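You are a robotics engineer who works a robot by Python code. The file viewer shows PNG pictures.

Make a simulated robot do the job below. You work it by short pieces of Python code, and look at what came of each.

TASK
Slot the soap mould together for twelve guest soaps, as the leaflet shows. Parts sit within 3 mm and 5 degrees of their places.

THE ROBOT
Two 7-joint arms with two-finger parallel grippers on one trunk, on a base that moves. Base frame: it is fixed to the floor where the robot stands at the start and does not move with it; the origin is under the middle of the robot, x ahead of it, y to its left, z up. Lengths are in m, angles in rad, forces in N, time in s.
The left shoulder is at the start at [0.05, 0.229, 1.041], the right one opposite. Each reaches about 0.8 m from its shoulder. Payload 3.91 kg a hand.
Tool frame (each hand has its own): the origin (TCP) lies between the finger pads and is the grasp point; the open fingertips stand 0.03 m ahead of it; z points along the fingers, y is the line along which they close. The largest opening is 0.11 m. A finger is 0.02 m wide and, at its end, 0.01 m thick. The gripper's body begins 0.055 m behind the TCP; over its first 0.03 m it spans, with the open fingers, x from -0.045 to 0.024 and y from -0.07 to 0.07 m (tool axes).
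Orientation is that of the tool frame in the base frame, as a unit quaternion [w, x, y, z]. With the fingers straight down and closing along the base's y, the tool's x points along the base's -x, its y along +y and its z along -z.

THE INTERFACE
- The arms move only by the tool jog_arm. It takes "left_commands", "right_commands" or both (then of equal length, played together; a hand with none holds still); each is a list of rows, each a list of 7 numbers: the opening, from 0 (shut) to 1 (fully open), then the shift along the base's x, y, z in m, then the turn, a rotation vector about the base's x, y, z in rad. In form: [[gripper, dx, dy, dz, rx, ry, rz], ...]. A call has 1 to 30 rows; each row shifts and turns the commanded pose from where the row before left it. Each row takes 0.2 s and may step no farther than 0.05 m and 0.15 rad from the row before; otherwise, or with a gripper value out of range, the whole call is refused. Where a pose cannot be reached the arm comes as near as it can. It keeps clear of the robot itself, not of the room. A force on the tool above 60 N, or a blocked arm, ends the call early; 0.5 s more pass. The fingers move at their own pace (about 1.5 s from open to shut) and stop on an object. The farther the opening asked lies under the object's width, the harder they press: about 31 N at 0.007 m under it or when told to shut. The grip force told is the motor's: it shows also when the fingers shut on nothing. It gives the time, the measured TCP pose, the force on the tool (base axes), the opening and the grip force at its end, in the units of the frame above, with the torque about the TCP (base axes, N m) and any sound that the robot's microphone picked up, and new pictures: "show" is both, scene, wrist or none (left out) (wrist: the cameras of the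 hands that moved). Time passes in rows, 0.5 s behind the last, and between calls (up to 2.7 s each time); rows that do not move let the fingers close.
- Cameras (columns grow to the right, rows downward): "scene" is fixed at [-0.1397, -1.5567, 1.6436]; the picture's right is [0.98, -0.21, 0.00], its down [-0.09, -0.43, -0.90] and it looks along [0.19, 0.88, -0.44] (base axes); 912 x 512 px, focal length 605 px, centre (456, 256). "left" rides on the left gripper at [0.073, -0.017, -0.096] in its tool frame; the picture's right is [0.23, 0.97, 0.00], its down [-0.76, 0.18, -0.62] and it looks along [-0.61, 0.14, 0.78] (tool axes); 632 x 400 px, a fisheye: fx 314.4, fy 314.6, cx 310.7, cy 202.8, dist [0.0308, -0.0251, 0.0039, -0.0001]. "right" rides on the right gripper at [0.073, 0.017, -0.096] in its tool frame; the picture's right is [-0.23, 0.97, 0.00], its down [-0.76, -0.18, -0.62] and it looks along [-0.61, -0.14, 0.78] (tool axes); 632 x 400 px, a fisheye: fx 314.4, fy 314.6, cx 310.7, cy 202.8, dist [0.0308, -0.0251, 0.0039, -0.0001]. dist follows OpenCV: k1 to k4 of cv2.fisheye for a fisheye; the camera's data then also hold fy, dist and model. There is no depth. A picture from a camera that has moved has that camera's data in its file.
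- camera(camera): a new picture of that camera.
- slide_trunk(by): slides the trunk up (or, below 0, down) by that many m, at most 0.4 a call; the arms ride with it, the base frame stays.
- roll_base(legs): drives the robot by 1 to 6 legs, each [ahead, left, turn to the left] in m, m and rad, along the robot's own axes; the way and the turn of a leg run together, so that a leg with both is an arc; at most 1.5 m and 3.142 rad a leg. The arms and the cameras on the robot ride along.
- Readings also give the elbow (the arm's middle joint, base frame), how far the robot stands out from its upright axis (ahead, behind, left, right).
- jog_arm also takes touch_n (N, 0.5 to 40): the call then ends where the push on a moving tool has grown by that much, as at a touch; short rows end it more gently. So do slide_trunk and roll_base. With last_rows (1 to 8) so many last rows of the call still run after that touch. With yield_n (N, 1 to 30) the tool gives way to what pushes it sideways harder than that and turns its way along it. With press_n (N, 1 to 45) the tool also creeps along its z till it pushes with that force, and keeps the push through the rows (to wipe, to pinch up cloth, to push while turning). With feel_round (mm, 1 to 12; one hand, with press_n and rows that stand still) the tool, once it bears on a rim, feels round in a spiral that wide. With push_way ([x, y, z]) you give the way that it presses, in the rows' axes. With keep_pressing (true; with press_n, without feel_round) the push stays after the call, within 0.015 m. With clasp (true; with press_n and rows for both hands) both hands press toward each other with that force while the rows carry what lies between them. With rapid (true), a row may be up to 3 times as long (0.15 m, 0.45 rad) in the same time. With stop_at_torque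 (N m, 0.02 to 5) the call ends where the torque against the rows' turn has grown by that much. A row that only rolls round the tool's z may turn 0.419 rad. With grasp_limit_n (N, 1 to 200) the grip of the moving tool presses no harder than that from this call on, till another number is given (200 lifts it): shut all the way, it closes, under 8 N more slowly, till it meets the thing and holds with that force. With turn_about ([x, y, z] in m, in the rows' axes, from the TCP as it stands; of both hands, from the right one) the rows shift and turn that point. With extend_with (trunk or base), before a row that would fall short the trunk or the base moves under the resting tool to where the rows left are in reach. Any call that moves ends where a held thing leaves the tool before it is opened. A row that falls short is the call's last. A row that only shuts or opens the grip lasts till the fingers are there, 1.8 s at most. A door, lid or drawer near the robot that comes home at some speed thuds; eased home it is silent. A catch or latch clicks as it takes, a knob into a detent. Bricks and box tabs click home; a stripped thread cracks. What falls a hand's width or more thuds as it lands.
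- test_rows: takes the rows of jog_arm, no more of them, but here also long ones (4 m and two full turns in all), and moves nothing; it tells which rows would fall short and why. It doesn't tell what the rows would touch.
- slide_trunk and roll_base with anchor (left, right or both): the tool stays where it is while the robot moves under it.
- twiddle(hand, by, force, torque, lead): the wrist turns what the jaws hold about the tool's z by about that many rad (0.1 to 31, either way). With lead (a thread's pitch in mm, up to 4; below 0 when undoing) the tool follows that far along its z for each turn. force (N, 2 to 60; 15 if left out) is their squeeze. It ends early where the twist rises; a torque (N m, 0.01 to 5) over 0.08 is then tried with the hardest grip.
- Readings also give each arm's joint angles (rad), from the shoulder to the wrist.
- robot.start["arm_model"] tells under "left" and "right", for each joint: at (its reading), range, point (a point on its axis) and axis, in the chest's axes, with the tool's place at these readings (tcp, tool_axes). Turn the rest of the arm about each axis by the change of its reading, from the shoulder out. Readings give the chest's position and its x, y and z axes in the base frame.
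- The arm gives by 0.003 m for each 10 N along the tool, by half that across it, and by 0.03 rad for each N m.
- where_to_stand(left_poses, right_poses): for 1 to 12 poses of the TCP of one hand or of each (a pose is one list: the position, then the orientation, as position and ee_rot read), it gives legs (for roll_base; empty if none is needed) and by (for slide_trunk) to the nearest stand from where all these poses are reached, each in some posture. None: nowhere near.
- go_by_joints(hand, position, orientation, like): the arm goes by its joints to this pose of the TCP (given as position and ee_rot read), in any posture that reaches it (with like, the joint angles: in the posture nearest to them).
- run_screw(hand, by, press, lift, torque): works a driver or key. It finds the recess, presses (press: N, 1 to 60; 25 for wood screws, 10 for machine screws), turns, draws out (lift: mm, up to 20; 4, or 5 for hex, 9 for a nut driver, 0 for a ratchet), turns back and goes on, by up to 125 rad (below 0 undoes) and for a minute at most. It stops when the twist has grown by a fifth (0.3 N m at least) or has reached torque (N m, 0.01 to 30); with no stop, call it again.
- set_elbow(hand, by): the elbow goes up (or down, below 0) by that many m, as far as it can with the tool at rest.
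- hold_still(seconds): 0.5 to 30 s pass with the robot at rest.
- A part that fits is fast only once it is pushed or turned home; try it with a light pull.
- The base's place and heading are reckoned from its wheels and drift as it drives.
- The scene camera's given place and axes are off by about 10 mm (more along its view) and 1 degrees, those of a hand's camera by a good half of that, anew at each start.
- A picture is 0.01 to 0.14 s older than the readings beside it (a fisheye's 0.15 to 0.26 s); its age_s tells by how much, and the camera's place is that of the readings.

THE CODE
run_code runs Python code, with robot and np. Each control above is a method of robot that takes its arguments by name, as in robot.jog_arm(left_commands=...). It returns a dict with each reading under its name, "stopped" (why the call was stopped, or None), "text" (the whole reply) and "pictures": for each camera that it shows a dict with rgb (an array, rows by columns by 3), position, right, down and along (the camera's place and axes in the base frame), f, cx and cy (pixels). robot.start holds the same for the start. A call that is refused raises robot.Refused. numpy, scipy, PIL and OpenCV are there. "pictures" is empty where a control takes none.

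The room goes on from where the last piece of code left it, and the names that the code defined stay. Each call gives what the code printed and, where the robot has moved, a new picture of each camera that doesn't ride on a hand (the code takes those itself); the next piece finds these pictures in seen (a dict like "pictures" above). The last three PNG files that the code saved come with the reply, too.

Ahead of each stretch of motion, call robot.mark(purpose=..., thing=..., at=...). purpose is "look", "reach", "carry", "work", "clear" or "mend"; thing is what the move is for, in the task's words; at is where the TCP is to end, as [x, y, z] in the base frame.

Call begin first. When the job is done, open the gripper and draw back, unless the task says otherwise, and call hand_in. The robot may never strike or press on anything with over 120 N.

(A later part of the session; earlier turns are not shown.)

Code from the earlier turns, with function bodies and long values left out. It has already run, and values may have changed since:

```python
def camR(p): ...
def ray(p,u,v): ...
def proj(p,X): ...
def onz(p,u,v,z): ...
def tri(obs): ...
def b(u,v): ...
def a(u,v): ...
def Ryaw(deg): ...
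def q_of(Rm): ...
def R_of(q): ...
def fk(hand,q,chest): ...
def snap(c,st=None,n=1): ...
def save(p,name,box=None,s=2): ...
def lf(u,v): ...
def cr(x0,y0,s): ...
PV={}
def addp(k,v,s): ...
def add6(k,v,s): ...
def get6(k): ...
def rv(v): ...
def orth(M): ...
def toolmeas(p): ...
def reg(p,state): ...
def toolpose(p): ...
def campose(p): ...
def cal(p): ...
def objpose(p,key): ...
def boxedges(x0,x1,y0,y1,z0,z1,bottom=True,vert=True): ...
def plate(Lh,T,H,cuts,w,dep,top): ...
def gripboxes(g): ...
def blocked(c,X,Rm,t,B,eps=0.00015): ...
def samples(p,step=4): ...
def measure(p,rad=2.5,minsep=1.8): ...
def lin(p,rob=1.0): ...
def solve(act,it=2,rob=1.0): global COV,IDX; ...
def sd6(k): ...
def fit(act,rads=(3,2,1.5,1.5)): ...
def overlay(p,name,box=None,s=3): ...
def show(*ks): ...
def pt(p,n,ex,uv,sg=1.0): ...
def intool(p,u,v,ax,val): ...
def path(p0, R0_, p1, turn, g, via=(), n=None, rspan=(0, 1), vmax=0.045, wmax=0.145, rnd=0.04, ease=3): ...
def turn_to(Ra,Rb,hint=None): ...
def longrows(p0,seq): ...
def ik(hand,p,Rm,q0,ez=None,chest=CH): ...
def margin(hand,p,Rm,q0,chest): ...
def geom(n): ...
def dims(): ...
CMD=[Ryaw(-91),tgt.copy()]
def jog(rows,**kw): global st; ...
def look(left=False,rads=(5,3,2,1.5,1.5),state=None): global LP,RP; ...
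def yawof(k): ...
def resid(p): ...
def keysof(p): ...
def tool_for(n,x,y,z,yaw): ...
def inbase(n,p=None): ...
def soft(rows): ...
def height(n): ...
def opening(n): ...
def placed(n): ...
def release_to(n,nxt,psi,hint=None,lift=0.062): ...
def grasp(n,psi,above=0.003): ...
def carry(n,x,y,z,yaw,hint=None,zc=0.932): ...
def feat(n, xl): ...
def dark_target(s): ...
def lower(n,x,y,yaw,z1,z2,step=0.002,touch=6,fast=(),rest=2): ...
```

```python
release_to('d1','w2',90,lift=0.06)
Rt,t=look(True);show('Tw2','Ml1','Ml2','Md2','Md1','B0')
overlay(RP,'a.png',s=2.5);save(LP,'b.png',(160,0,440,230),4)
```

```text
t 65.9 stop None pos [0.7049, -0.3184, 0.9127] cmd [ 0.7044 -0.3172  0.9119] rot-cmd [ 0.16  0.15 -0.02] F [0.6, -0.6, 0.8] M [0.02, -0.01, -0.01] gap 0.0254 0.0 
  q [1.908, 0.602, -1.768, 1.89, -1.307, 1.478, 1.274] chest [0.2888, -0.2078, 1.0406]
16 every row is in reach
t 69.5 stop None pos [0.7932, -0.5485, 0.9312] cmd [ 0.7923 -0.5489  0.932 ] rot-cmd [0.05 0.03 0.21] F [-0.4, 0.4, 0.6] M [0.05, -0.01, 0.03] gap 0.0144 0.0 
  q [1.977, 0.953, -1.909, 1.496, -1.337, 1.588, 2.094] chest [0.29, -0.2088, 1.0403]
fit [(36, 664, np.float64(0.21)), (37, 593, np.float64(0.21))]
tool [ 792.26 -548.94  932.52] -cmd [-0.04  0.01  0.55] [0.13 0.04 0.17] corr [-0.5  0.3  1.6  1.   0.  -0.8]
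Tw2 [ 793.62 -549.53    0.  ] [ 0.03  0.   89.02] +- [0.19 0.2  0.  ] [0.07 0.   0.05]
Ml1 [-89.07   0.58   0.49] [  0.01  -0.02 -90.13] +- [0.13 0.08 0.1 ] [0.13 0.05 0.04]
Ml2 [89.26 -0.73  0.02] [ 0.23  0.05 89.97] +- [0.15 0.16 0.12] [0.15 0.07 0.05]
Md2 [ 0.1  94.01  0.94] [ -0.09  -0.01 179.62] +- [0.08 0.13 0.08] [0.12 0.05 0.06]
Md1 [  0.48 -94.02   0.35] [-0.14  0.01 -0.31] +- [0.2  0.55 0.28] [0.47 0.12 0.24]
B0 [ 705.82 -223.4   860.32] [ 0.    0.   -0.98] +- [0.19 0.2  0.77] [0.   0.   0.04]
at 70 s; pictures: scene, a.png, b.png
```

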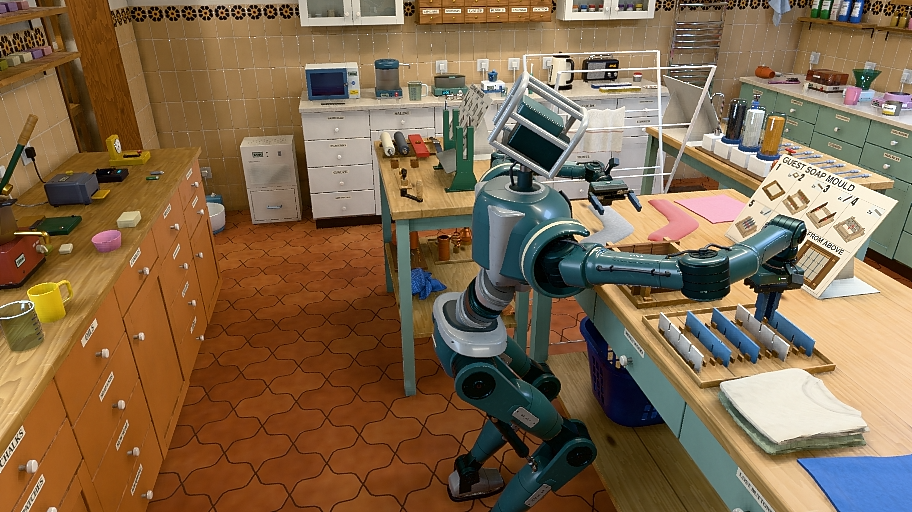

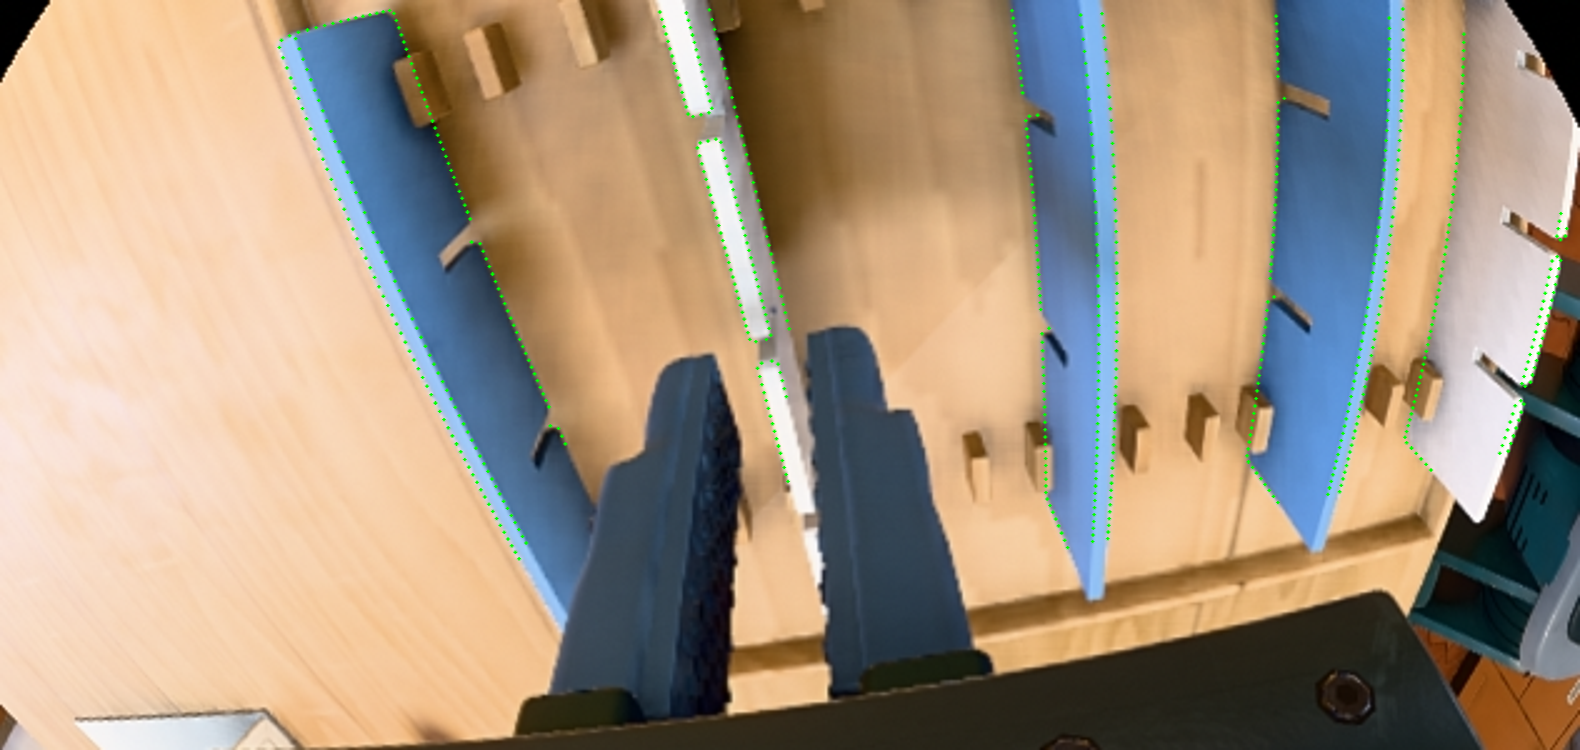

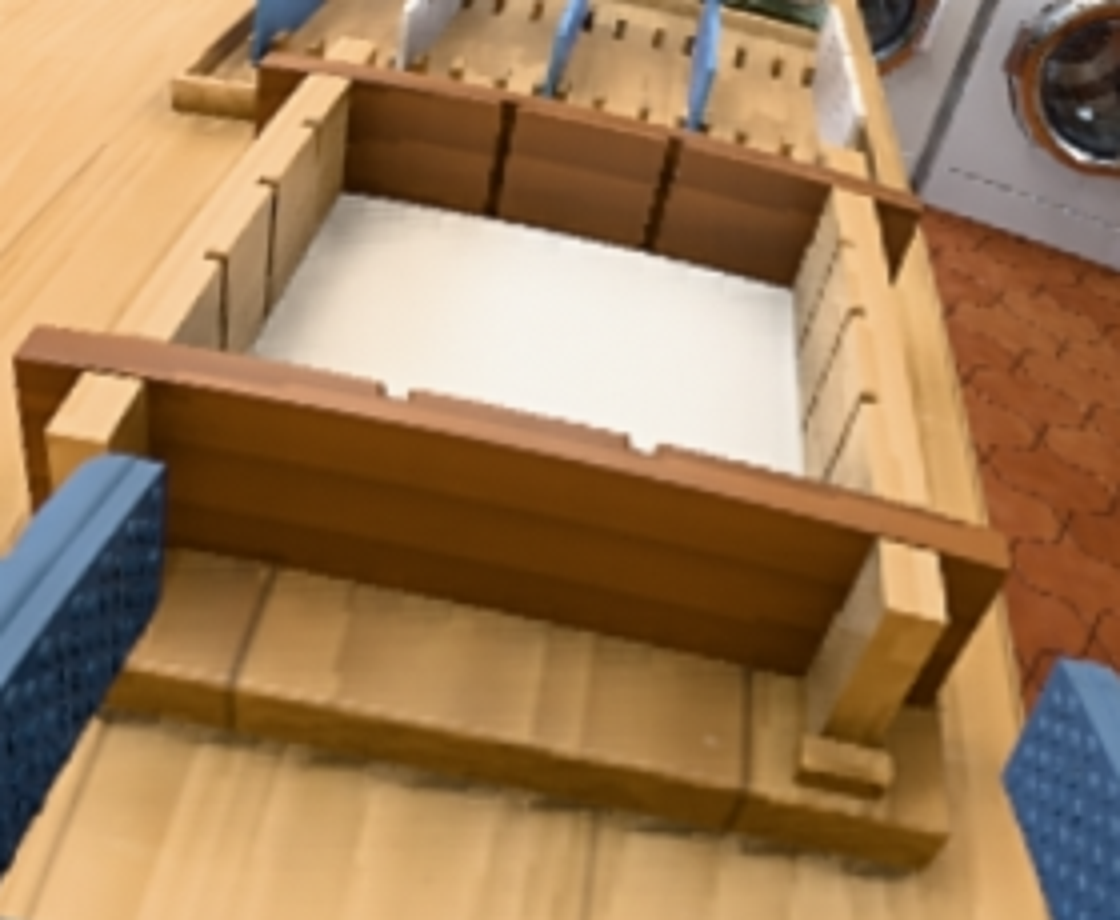

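```python
def white_target(s):
    A=feat('d1',[s*PV['px'],.005,.04]);B=feat('d2',[-s*PV['px'],.005,.04]);c=(A+B)/2
    P=feat('l1',[0,.005,.03]);Q=feat('l2',[0,.005,.03])
    return float(c[0]),float(np.interp(c[0],[P[0],Q[0]],[P[1],Q[1]])),float(np.degrees(np.arctan2(B[1]-A[1],B[0]-A[0])))
if grasp('w2',90):
    x,y,yw=white_target(1);print(x,y,yw)
    carry('w2',x,y,0.056,yw,zc=0.938)
print(white_target(1));show('Md1','Md2')
overlay(RP,'a.png',s=2.5);overlay(LP,'b.png',(160,0,440,230),4)
```

```text
t 71.2 stop None pos [0.7929, -0.5478, 0.8912] cmd [ 0.7937 -0.5495  0.892 ] rot-cmd [ 0.05 -0.2  -0.14] F [-0.9, -0.6, 1.2] M [-0.02, 0.02, 0.0] gap 0.0038 30.7 
  q [1.937, 0.962, -1.97, 1.531, -1.363, 1.484, 2.115] chest [0.2888, -0.2091, 1.0402]
tool [ 793.01 -548.3   890.92] -cmd [-0.65  1.24 -1.08] [ 0.06 -0.28 -0.11] corr [0. 0. 0. 0. 0. 0.]
fit [(38, 524, np.float64(0.21))]
Hw2 [ 1.35  0.03 45.2 ] [  0.06  -0.06 180.09] +- [0.23 0.11 0.83] [0.08 0.12 0.07]
0.028191927789971816 -0.0002707917703767315 90.14355843025879
13 every row is in reach
t 74.3 stop None pos [0.7338, -0.2217, 0.9627] cmd [ 0.7346 -0.2238  0.9626] rot-cmd [ 0.05 -0.11 -0.09] F [-0.8, 0.8, -0.5] M [0.01, -0.02, -0.01] gap 0.0038 31.9 
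  q [2.03, 0.258, -1.805, 1.548, -1.122, 1.487, 2.806] chest [0.2887, -0.209, 1.0403]
fit [(39, 538, np.float64(0.21)), (40, 616, np.float64(0.21))]
tool [ 734.85 -222.69  962.74] -cmd [0.27 1.15 0.16] [-0.04  0.01 -0.17] corr [ 1.1 -0.   0.4 -0.4  1.3 -1.6]
w2 in base mm [28.93 -0.26 57.44] yaw 89.99 pitch -0.1 roll 0.24
Hw2 [ 1.3  -0.02 45.16] [  0.04  -0.08 180.07] +- [0.22 0.09 0.77] [0.06 0.12 0.06]
(0.028177094122994094, -0.0002136896122761462, 90.1736579717364)
Md1 [  0.52 -93.97   0.4 ] [ 0.05  0.   -0.35] +- [0.14 0.39 0.19] [0.36 0.1  0.17]
Md2 [ 0.05 93.99  0.94] [ -0.09   0.01 179.64] +- [0.07 0.12 0.08] [0.11 0.05 0.05]
at 74 s; pictures: scene, a.png, b.png
```

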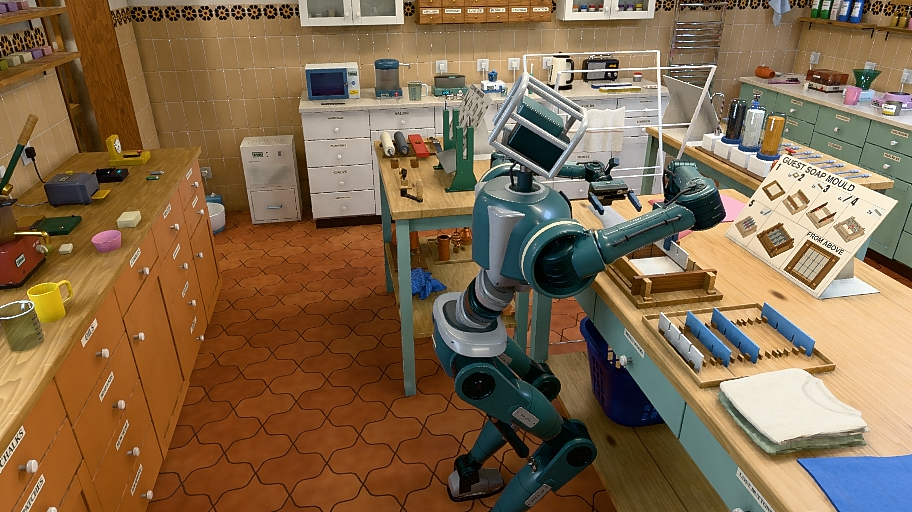

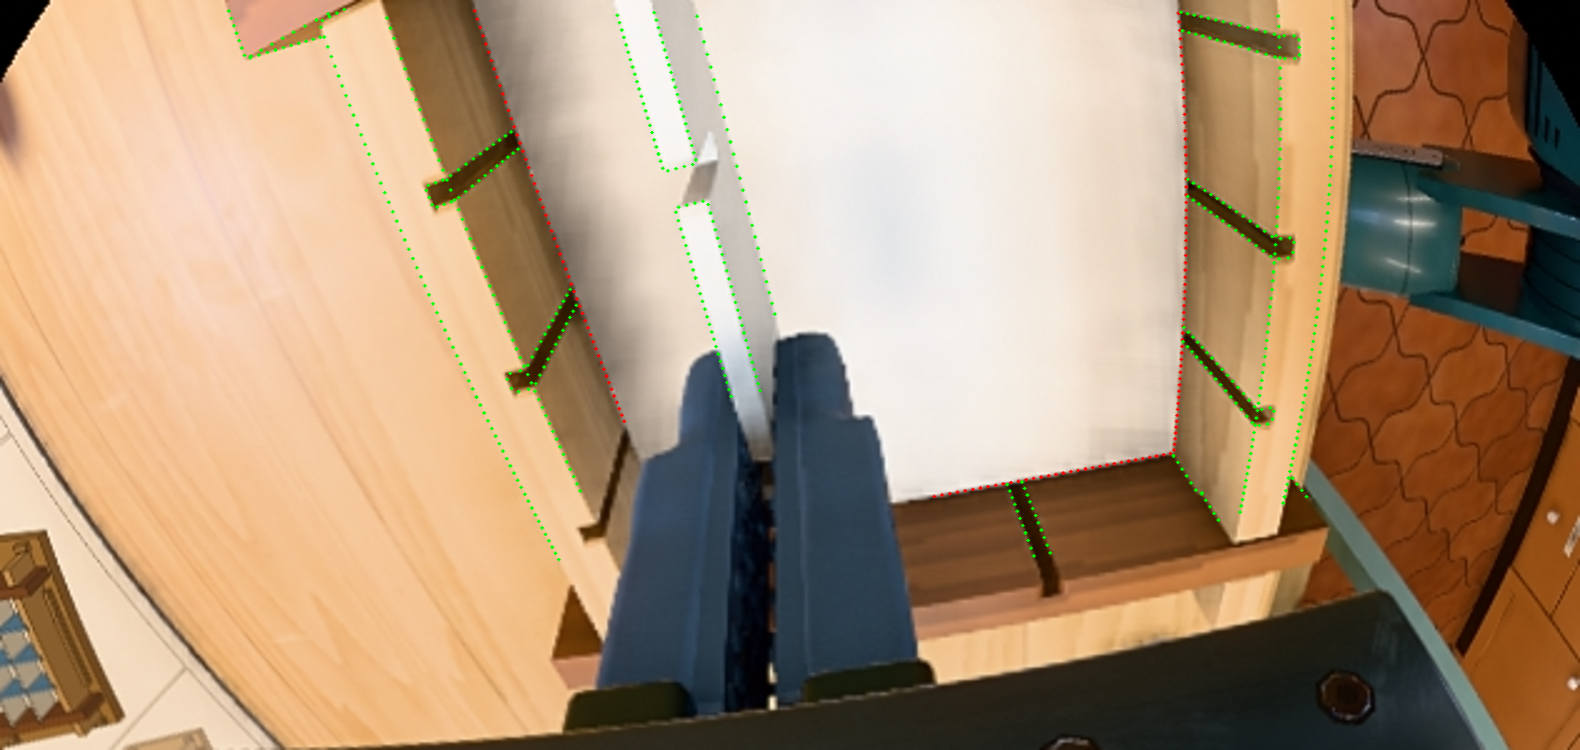

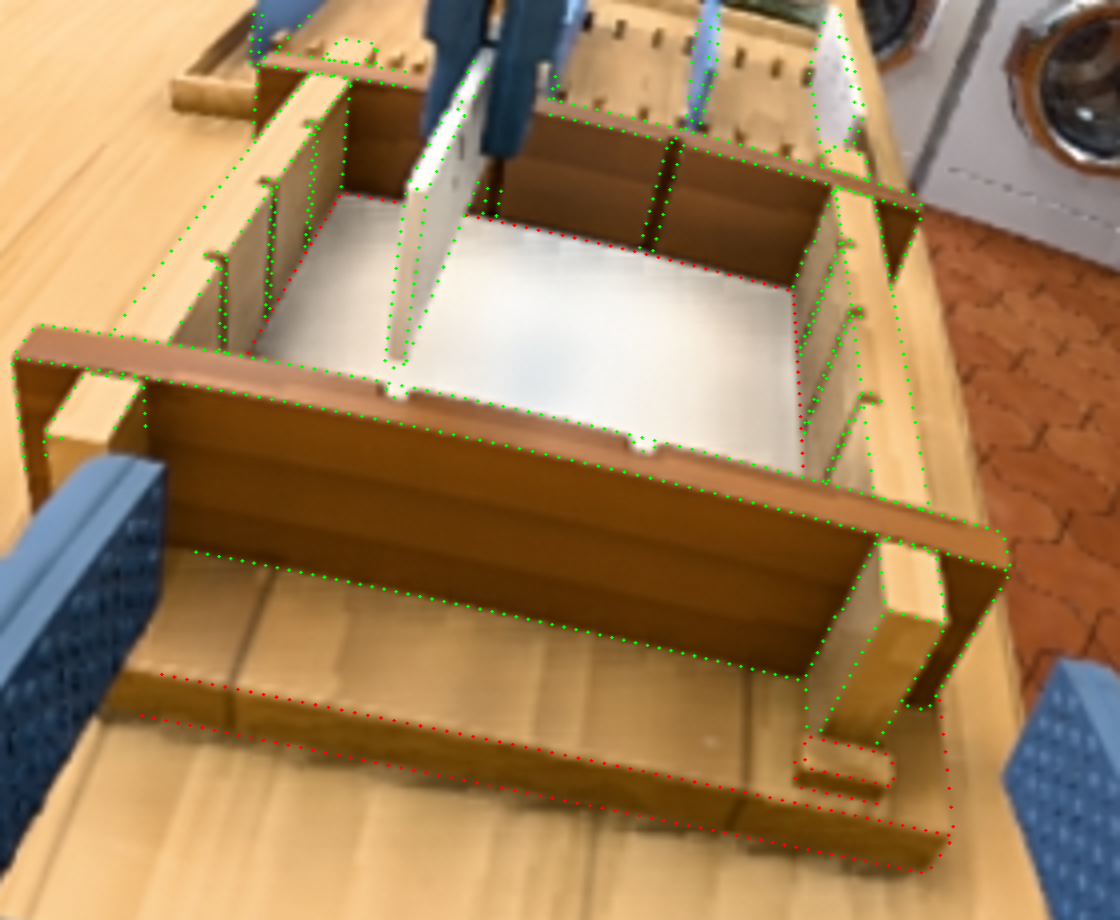

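```python
lower('w2',*white_target(1),0.055,0.014,touch=5,fast=[(0.045,0.012)],rest=0)
print(white_target(1));show('Hw2')
overlay(LP,'b.png',(160,0,440,230),4)
```

```text
t 77.2 stop None pos [0.7331, -0.2226, 0.9185] cmd [ 0.7336 -0.2239  0.9191] rot-cmd [-0.04  0.13 -0.28] F [-0.8, 0.0, -0.2] M [0.0, 0.01, 0.0] gap 0.0038 31.5 
  q [1.965, 0.262, -1.852, 1.593, -1.187, 1.405, 2.834] chest [0.2888, -0.2091, 1.0403]
fit [(41, 542, np.float64(0.21)), (42, 582, np.float64(0.21))]
tool [ 734.39 -223.39  919.7 ] -cmd [0.77 0.47 0.56] [-0.12  0.18 -0.29] corr [ 0.8 -0.3  1.3 -0.4  1.1 -0.8]
w2 in base mm [28.65 -0.91 14.3 ] yaw 90.03 pitch -0.07 roll 0.18
(0.028205259761060867, -0.00015731895586161028, 90.18769161870196)
Hw2 [ 1.23 -0.05 45.28] [  0.06  -0.09 180.05] +- [0.21 0.09 0.75] [0.06 0.12 0.05]
at 77 s; pictures: scene, b.png
```

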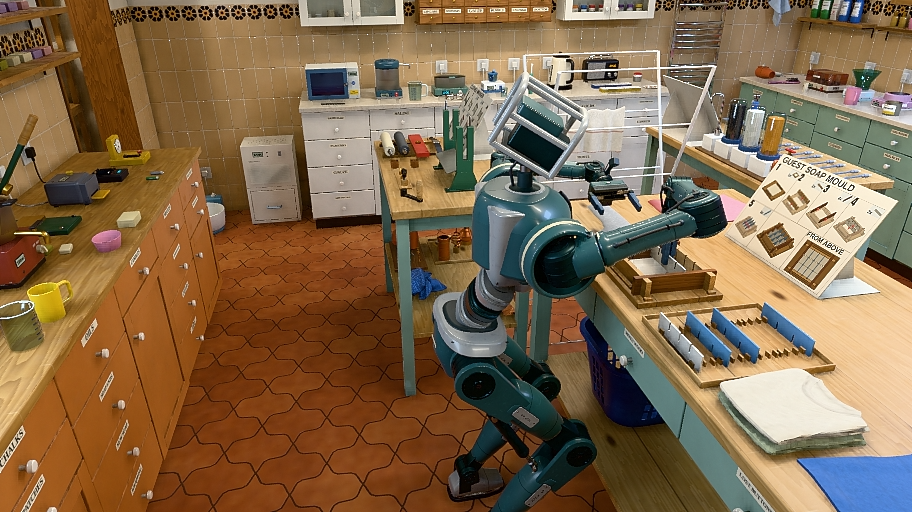

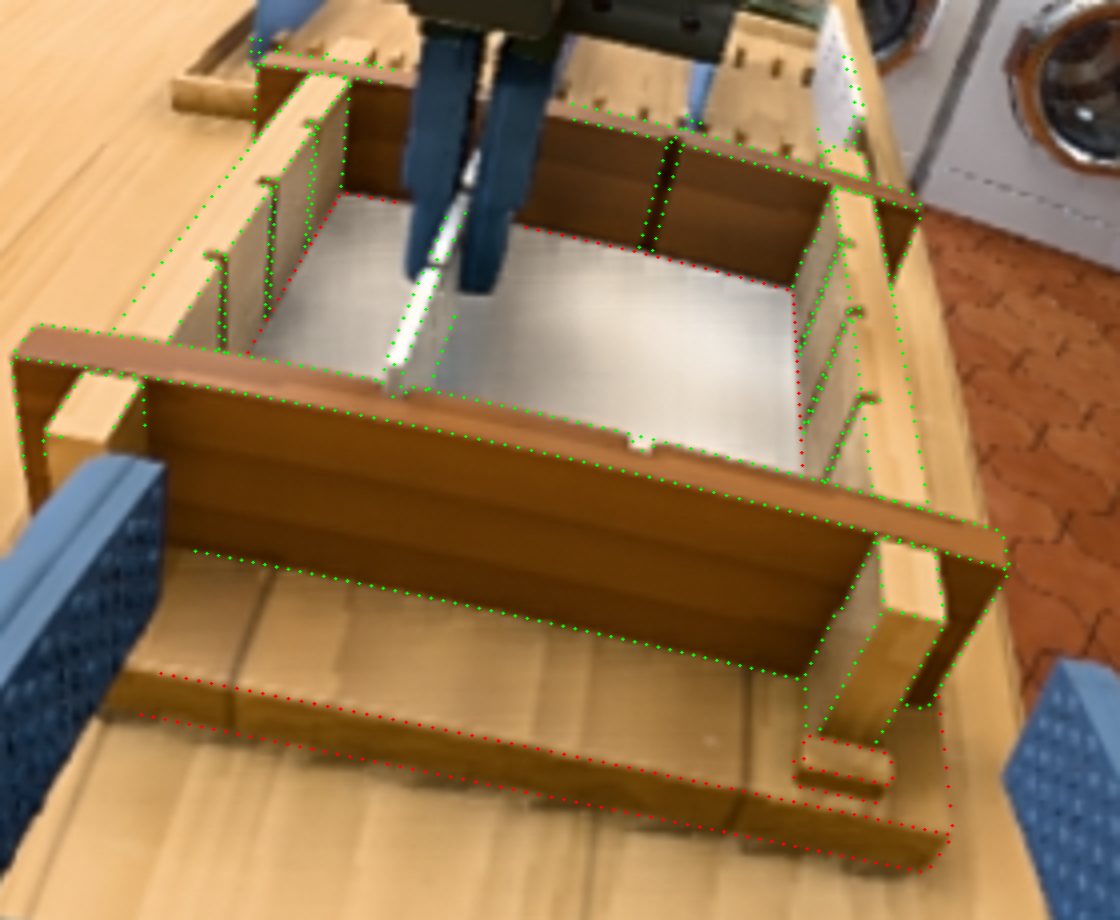

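```python
lower('w2',*white_target(1),0.012,0.0048,touch=6)
print(white_target(1));show('Hw2')
overlay(LP,'b.png',(160,0,440,230),4);overlay(RP,'a.png',s=2.5)
```

```text
t 78.8 stop None pos [0.7337, -0.2215, 0.9114] cmd [ 0.733  -0.2231  0.9096] rot-cmd [-0.03 -0.09  0.05] F [0.3, -0.8, 4.5] M [0.0, 0.05, -0.01] gap 0.0038 30.8 
  q [1.957, 0.26, -1.861, 1.606, -1.206, 1.386, 2.84] chest [0.2885, -0.2091, 1.0403]
fit [(43, 516, np.float64(0.21)), (44, 531, np.float64(0.21))]
tool [ 733.81 -222.44  911.37] -cmd [0.77 0.71 1.73] [-0.06 -0.2  -0.03] corr [ 0.4 -0.5 -0.5  0.2 -1.1 -2.1]
w2 in base mm [28.57  0.14  5.91] yaw 90.42 pitch 0.09 roll -0.39
(0.0282137081550067, -0.0001350994594756102, 90.1990723173485)
Hw2 [ 1.2  -0.07 45.32] [  0.05  -0.12 180.02] +- [0.2  0.09 0.74] [0.06 0.12 0.05]
at 79 s; pictures: scene, b.png, a.png
```

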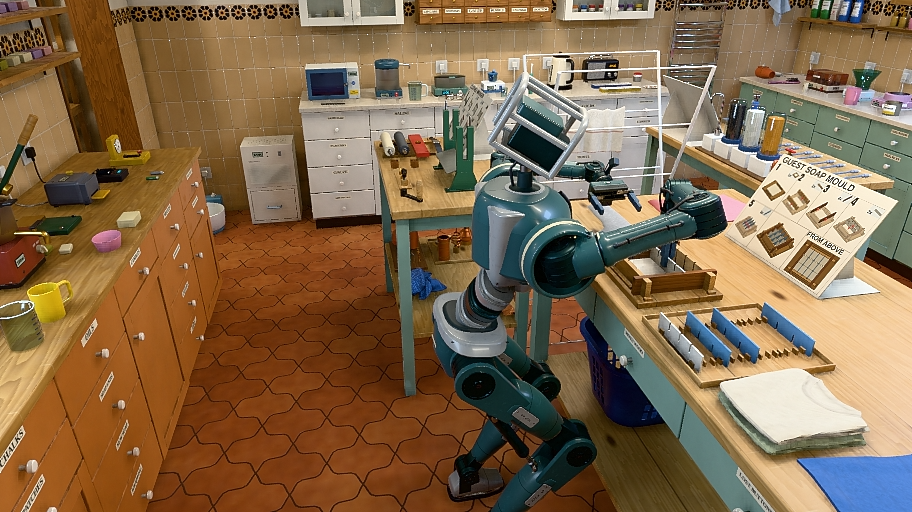

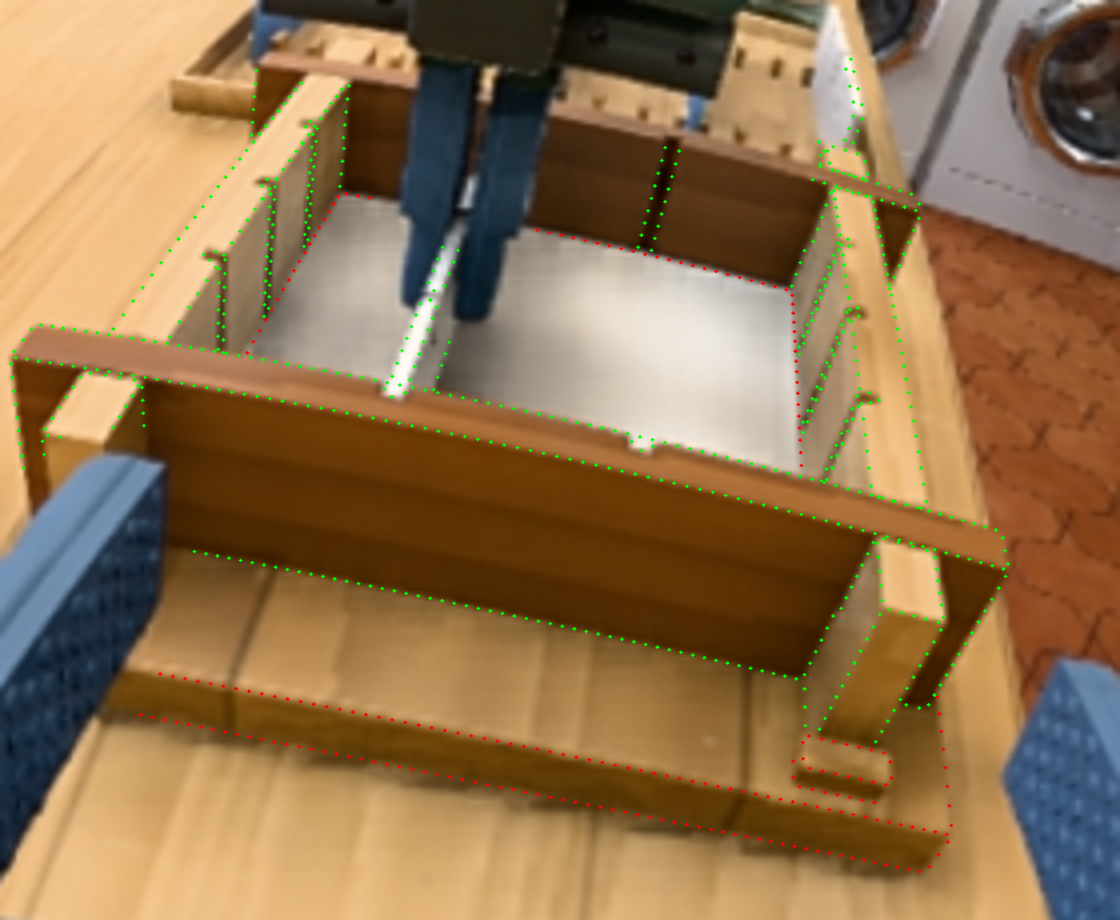

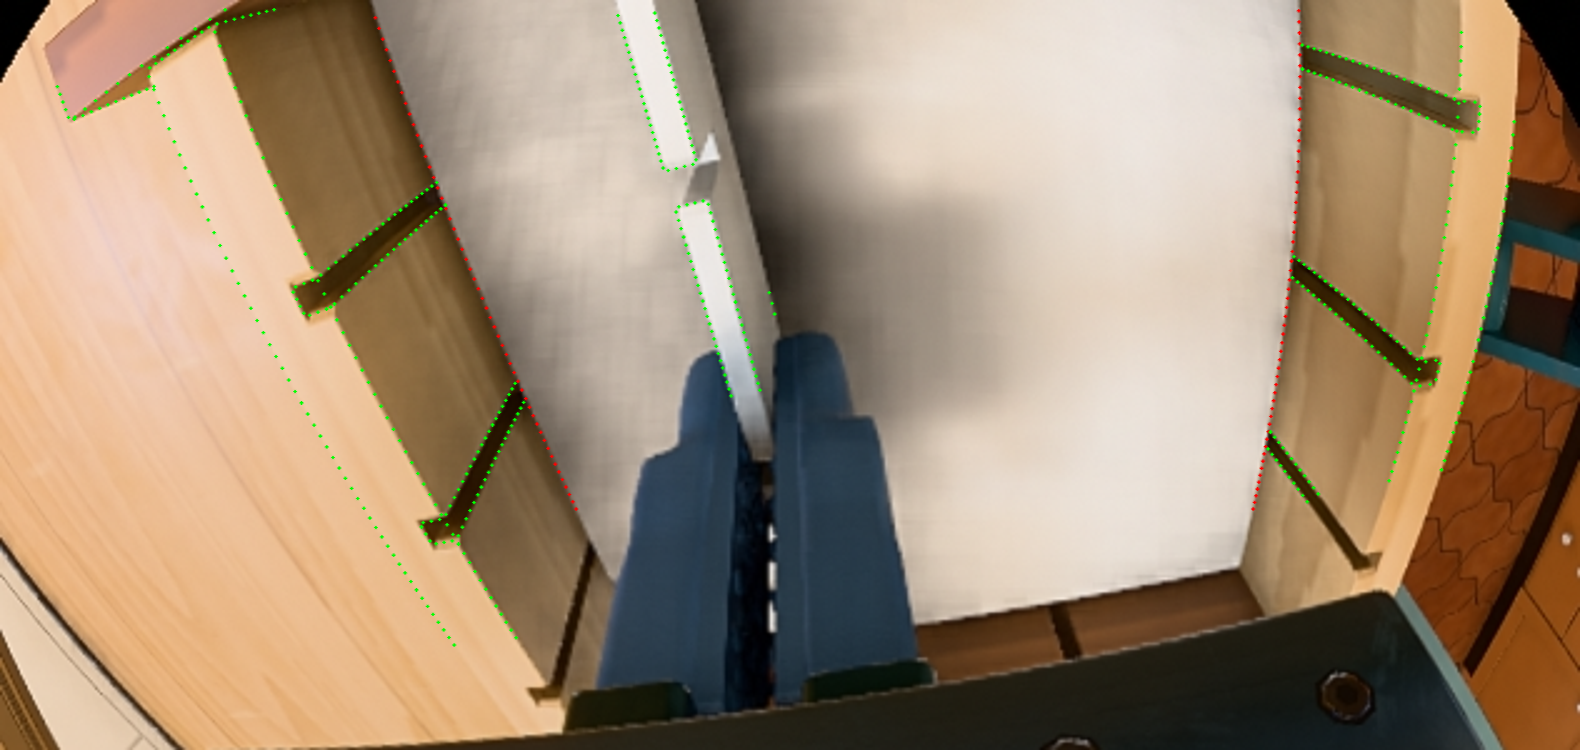

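```python
release_to('w2','w1',90,lift=0.06)
Rt,t=look(True);show('Tw1','Mw2','B0')
overlay(RP,'a.png',s=2.5);save(LP,'b.png',(160,0,440,230),4)
# dry run of the grasp and carry
print(robot.test_rows(right_commands=longrows(t,[([t[0],t[1],.892],0),([t[0],t[1],.984],0),([.678,-.222,.984],0),([.678,-.222,.911],0)]))['text'])
```

```text
t 79.8 stop None pos [0.7337, -0.2214, 0.9114] cmd [ 0.733  -0.2231  0.9096] rot-cmd [-0.03 -0.09  0.05] F [-0.3, 0.0, -0.7] M [0.0, -0.01, 0.01] gap 0.0146 0.0 
  q [1.958, 0.26, -1.859, 1.606, -1.204, 1.386, 2.84] chest [0.2888, -0.2091, 1.0403]
13 every row is in reach
t 82.9 stop None pos [0.589, -0.5457, 0.9309] cmd [ 0.5889 -0.5469  0.9318] rot-cmd [-0.14 -0.12 -0.07] F [-0.4, 0.1, 0.2] M [-0.02, 0.02, -0.02] gap 0.0146 0.1 
  q [2.18, 1.511, -1.874, 2.306, -1.337, 1.775, 2.403] chest [0.2888, -0.209, 1.0404]
fit [(45, 467, np.float64(0.21)), (46, 617, np.float64(0.21))]
tool [ 588.84 -545.89  930.88] -cmd [-0.11  0.99 -0.87] [-0.16  0.02 -0.09] corr [ 0.6  0.4  0.2 -0.3  1.4 -0.8]
Tw1 [ 589.63 -546.26    0.  ] [ 0.04  0.   89.06] +- [0.19 0.19 0.  ] [0.08 0.   0.05]
Mw2 [28.64  0.18  5.89] [ 0.02 -0.01 90.34] +- [0.39 0.61 0.38] [0.49 0.17 0.16]
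B0 [ 705.62 -223.28  860.15] [ 0.    0.   -0.97] +- [0.17 0.18 0.72] [0.   0.   0.04]
every row is in reach
at 83 s; pictures: scene, a.png, b.png
```

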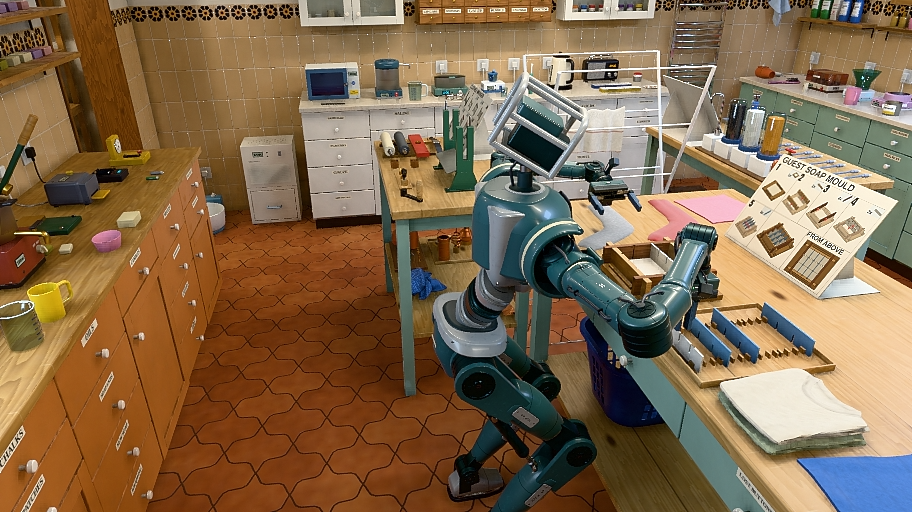

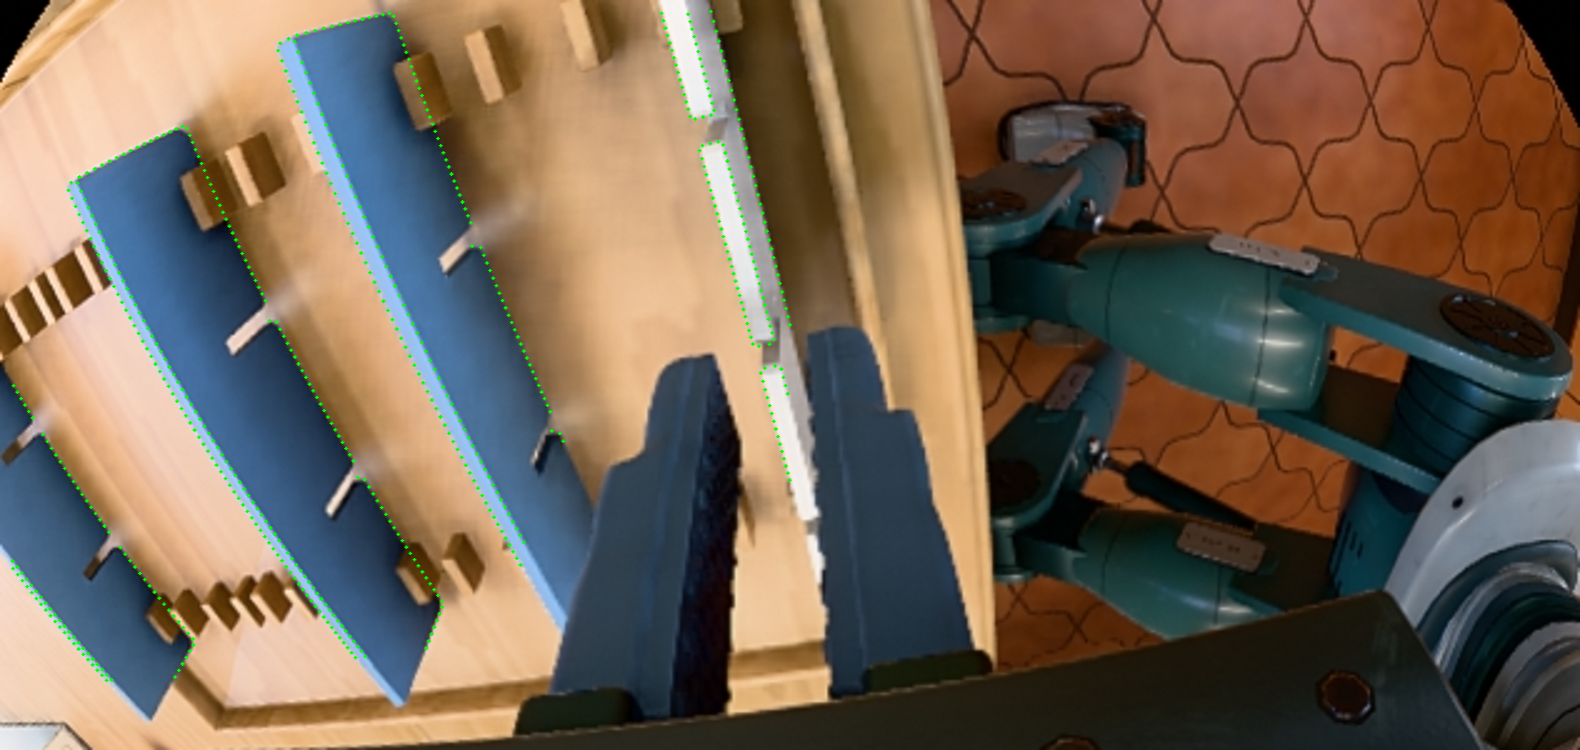

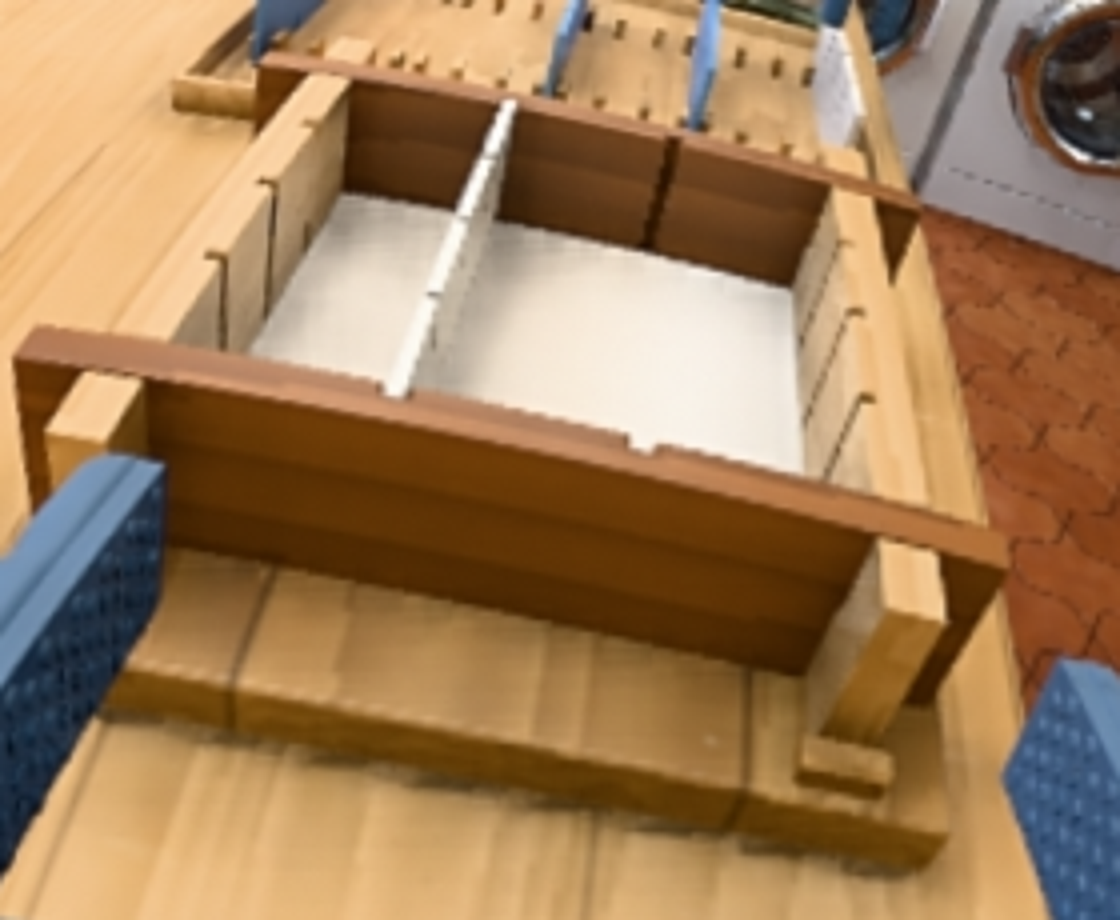

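```python
if grasp('w1',90):
    x,y,yw=white_target(-1);print(x,y,yw)
    carry('w1',x,y,0.056,yw,zc=0.938)
print(white_target(-1));show('Md1','Md2','Mw2')
overlay(RP,'a.png',s=2.5);overlay(LP,'b.png',(160,0,440,230),4)
```

```text
t 84.6 stop None pos [0.5895, -0.5471, 0.8928] cmd [ 0.5897 -0.5473  0.8933] rot-cmd [-0.08 -0.06 -0.04] F [0.2, 0.3, 1.0] M [0.06, -0.02, 0.0] gap 0.0038 31.3 
  q [2.087, 1.545, -1.923, 2.337, -1.447, 1.676, 2.389] chest [0.2888, -0.209, 1.0404]
tool [ 589.63 -546.78  892.73] -cmd [-0.12  0.48 -0.61] [-0.05 -0.11 -0.08] corr [0. 0. 0. 0. 0. 0.]
fit [(47, 415, np.float64(0.21))]
Hw1 [-0.03  0.06 46.22] [  0.03   0.18 180.06] +- [0.21 0.1  0.75] [0.07 0.12 0.07]
-0.027601445709203306 0.00018923285283492752 90.20424087675875
13 every row is in reach
t 87.6 stop None pos [0.6781, -0.223, 0.9624] cmd [ 0.6784 -0.2235  0.9636] rot-cmd [-0.08 -0.41  0.18] F [-0.2, -0.2, -0.6] M [-0.01, -0.02, 0.01] gap 0.0038 30.9 
  q [2.091, 0.307, -1.798, 1.777, -1.094, 1.426, 2.96] chest [0.2888, -0.2091, 1.0405]
fit [(48, 741, np.float64(0.21)), (49, 630, np.float64(0.21))]
tool [ 677.86 -221.91  963.4 ] -cmd [-0.53  1.6  -0.2 ] [-0.09 -0.4  -0.04] corr [-0.3  0.9  1.1  0.4  0.5 -3.8]
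w1 in base mm [-27.75   1.08  57.14] yaw 90.28 pitch -0.08 roll -0.05
Hw1 [-0.04  0.01 46.21] [  0.02   0.15 180.01] +- [0.2  0.08 0.7 ] [0.06 0.12 0.05]
(-0.02762467446545492, 0.00021332006417613784, 90.22118574829925)
Md1 [  0.66 -94.04   0.46] [ 0.18 -0.07 -0.24] +- [0.09 0.25 0.12] [0.2  0.06 0.1 ]
Md2 [-0.01 93.97  0.96] [ -0.09   0.03 179.67] +- [0.06 0.11 0.07] [0.09 0.04 0.05]
Mw2 [28.63  0.21  5.81] [-0.1  -0.05 90.28] +- [0.38 0.29 0.23] [0.48 0.15 0.09]
at 88 s; pictures: scene, a.png, b.png
```

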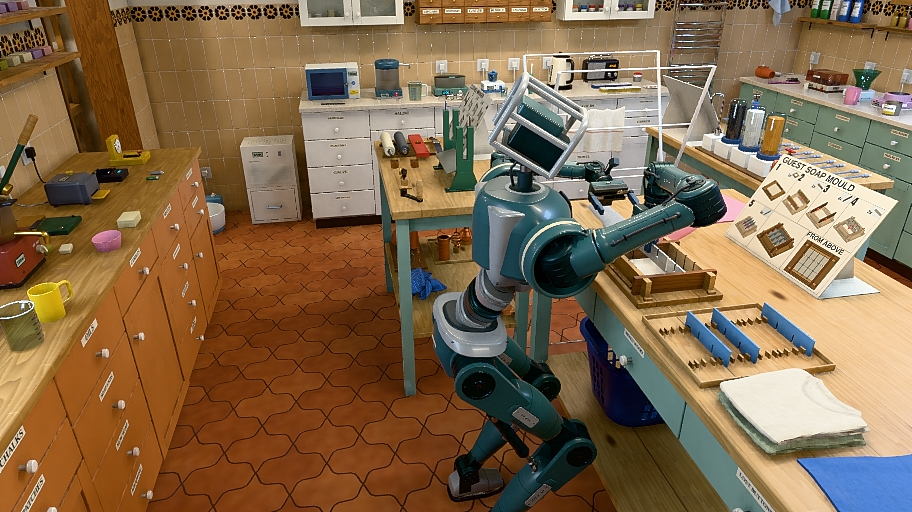

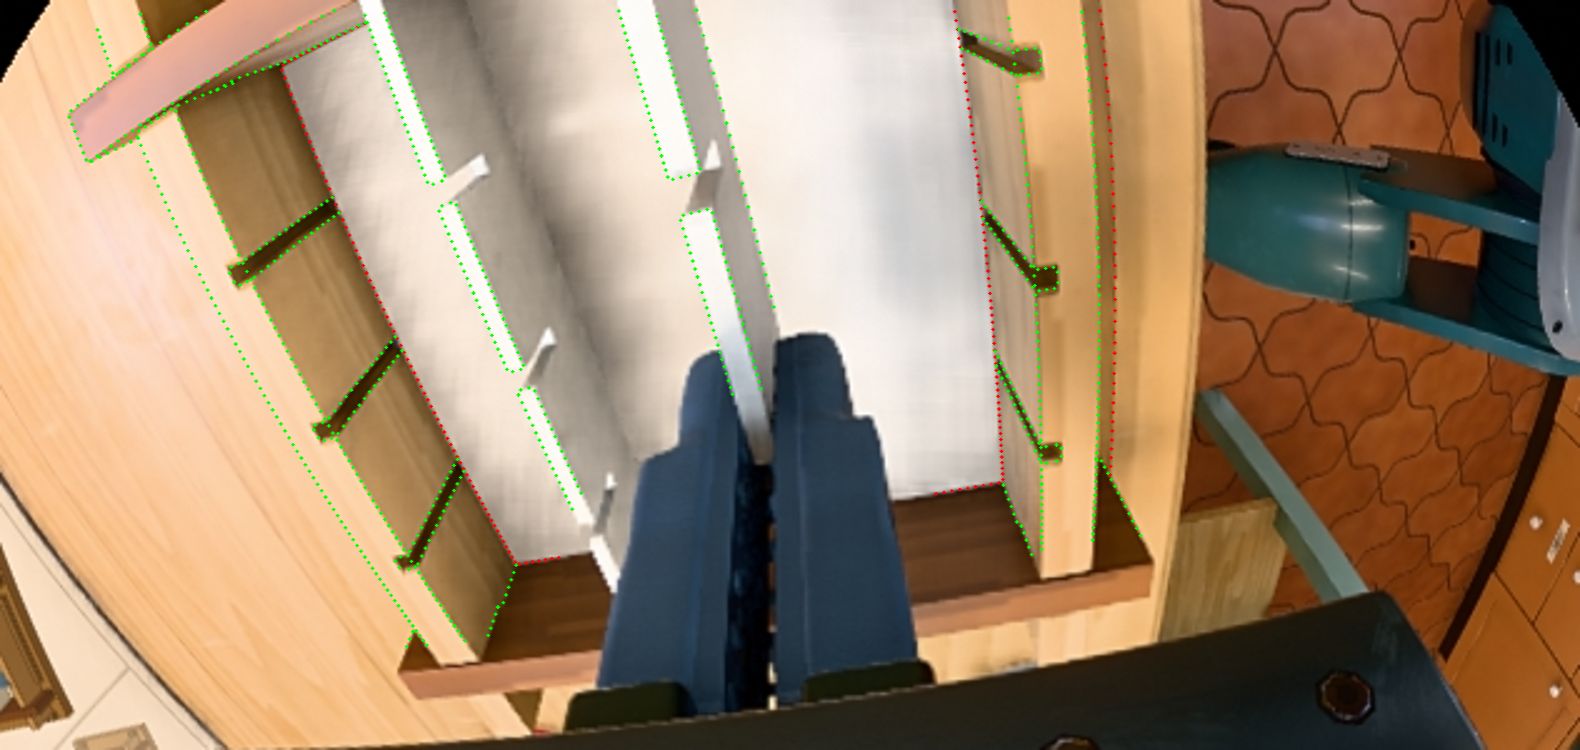

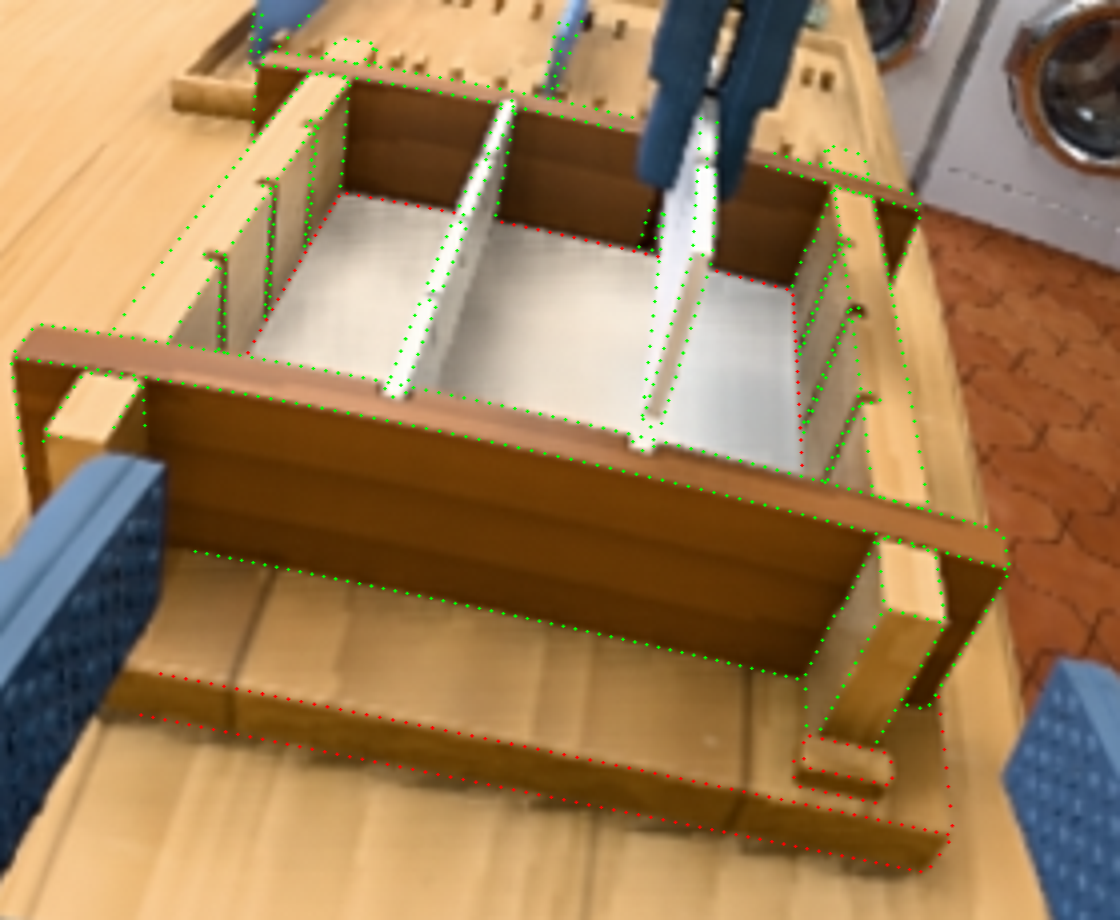

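```python
tx=robot.test_rows(right_commands=[[0,0,0,-.005,0,0,0]]*11)['text'];print(tx)
if 'every row' in tx:
    lower('w1',*white_target(-1),0.055,0.014,touch=5,fast=[(0.045,0.012)],rest=0)
    print(white_target(-1));show('Hw1')
overlay(LP,'b.png',(160,0,440,230),4)
```

```text
every row is in reach
t 90.7 stop None pos [0.6792, -0.2236, 0.9205] cmd [ 0.6785 -0.2244  0.9205] rot-cmd [-0.16  0.03  0.07] F [-2.0, -0.3, 0.5] M [0.0, 0.04, -0.08] gap 0.0038 30.9 
  q [2.025, 0.304, -1.852, 1.81, -1.162, 1.349, 2.983] chest [0.2885, -0.209, 1.0405]
fit [(50, 721, np.float64(0.21)), (51, 603, np.float64(0.21))]
tool [ 678.29 -223.66  919.87] -cmd [-0.24  0.78 -0.59] [-0.11 -0.05  0.02] corr [-0.3 -0.3 -0.4 -0.2 -2.4 -0.3]
w1 in base mm [-27.61  -0.61  13.51] yaw 90.26 pitch -0.02 roll 0.34
(-0.027607456590328816, 0.00022938431911832493, 90.21330470909646)
Hw1 [-0.05 -0.   46.3 ] [  0.     0.15 179.99] +- [0.19 0.08 0.7 ] [0.06 0.11 0.05]
at 91 s; pictures: scene, b.png
```

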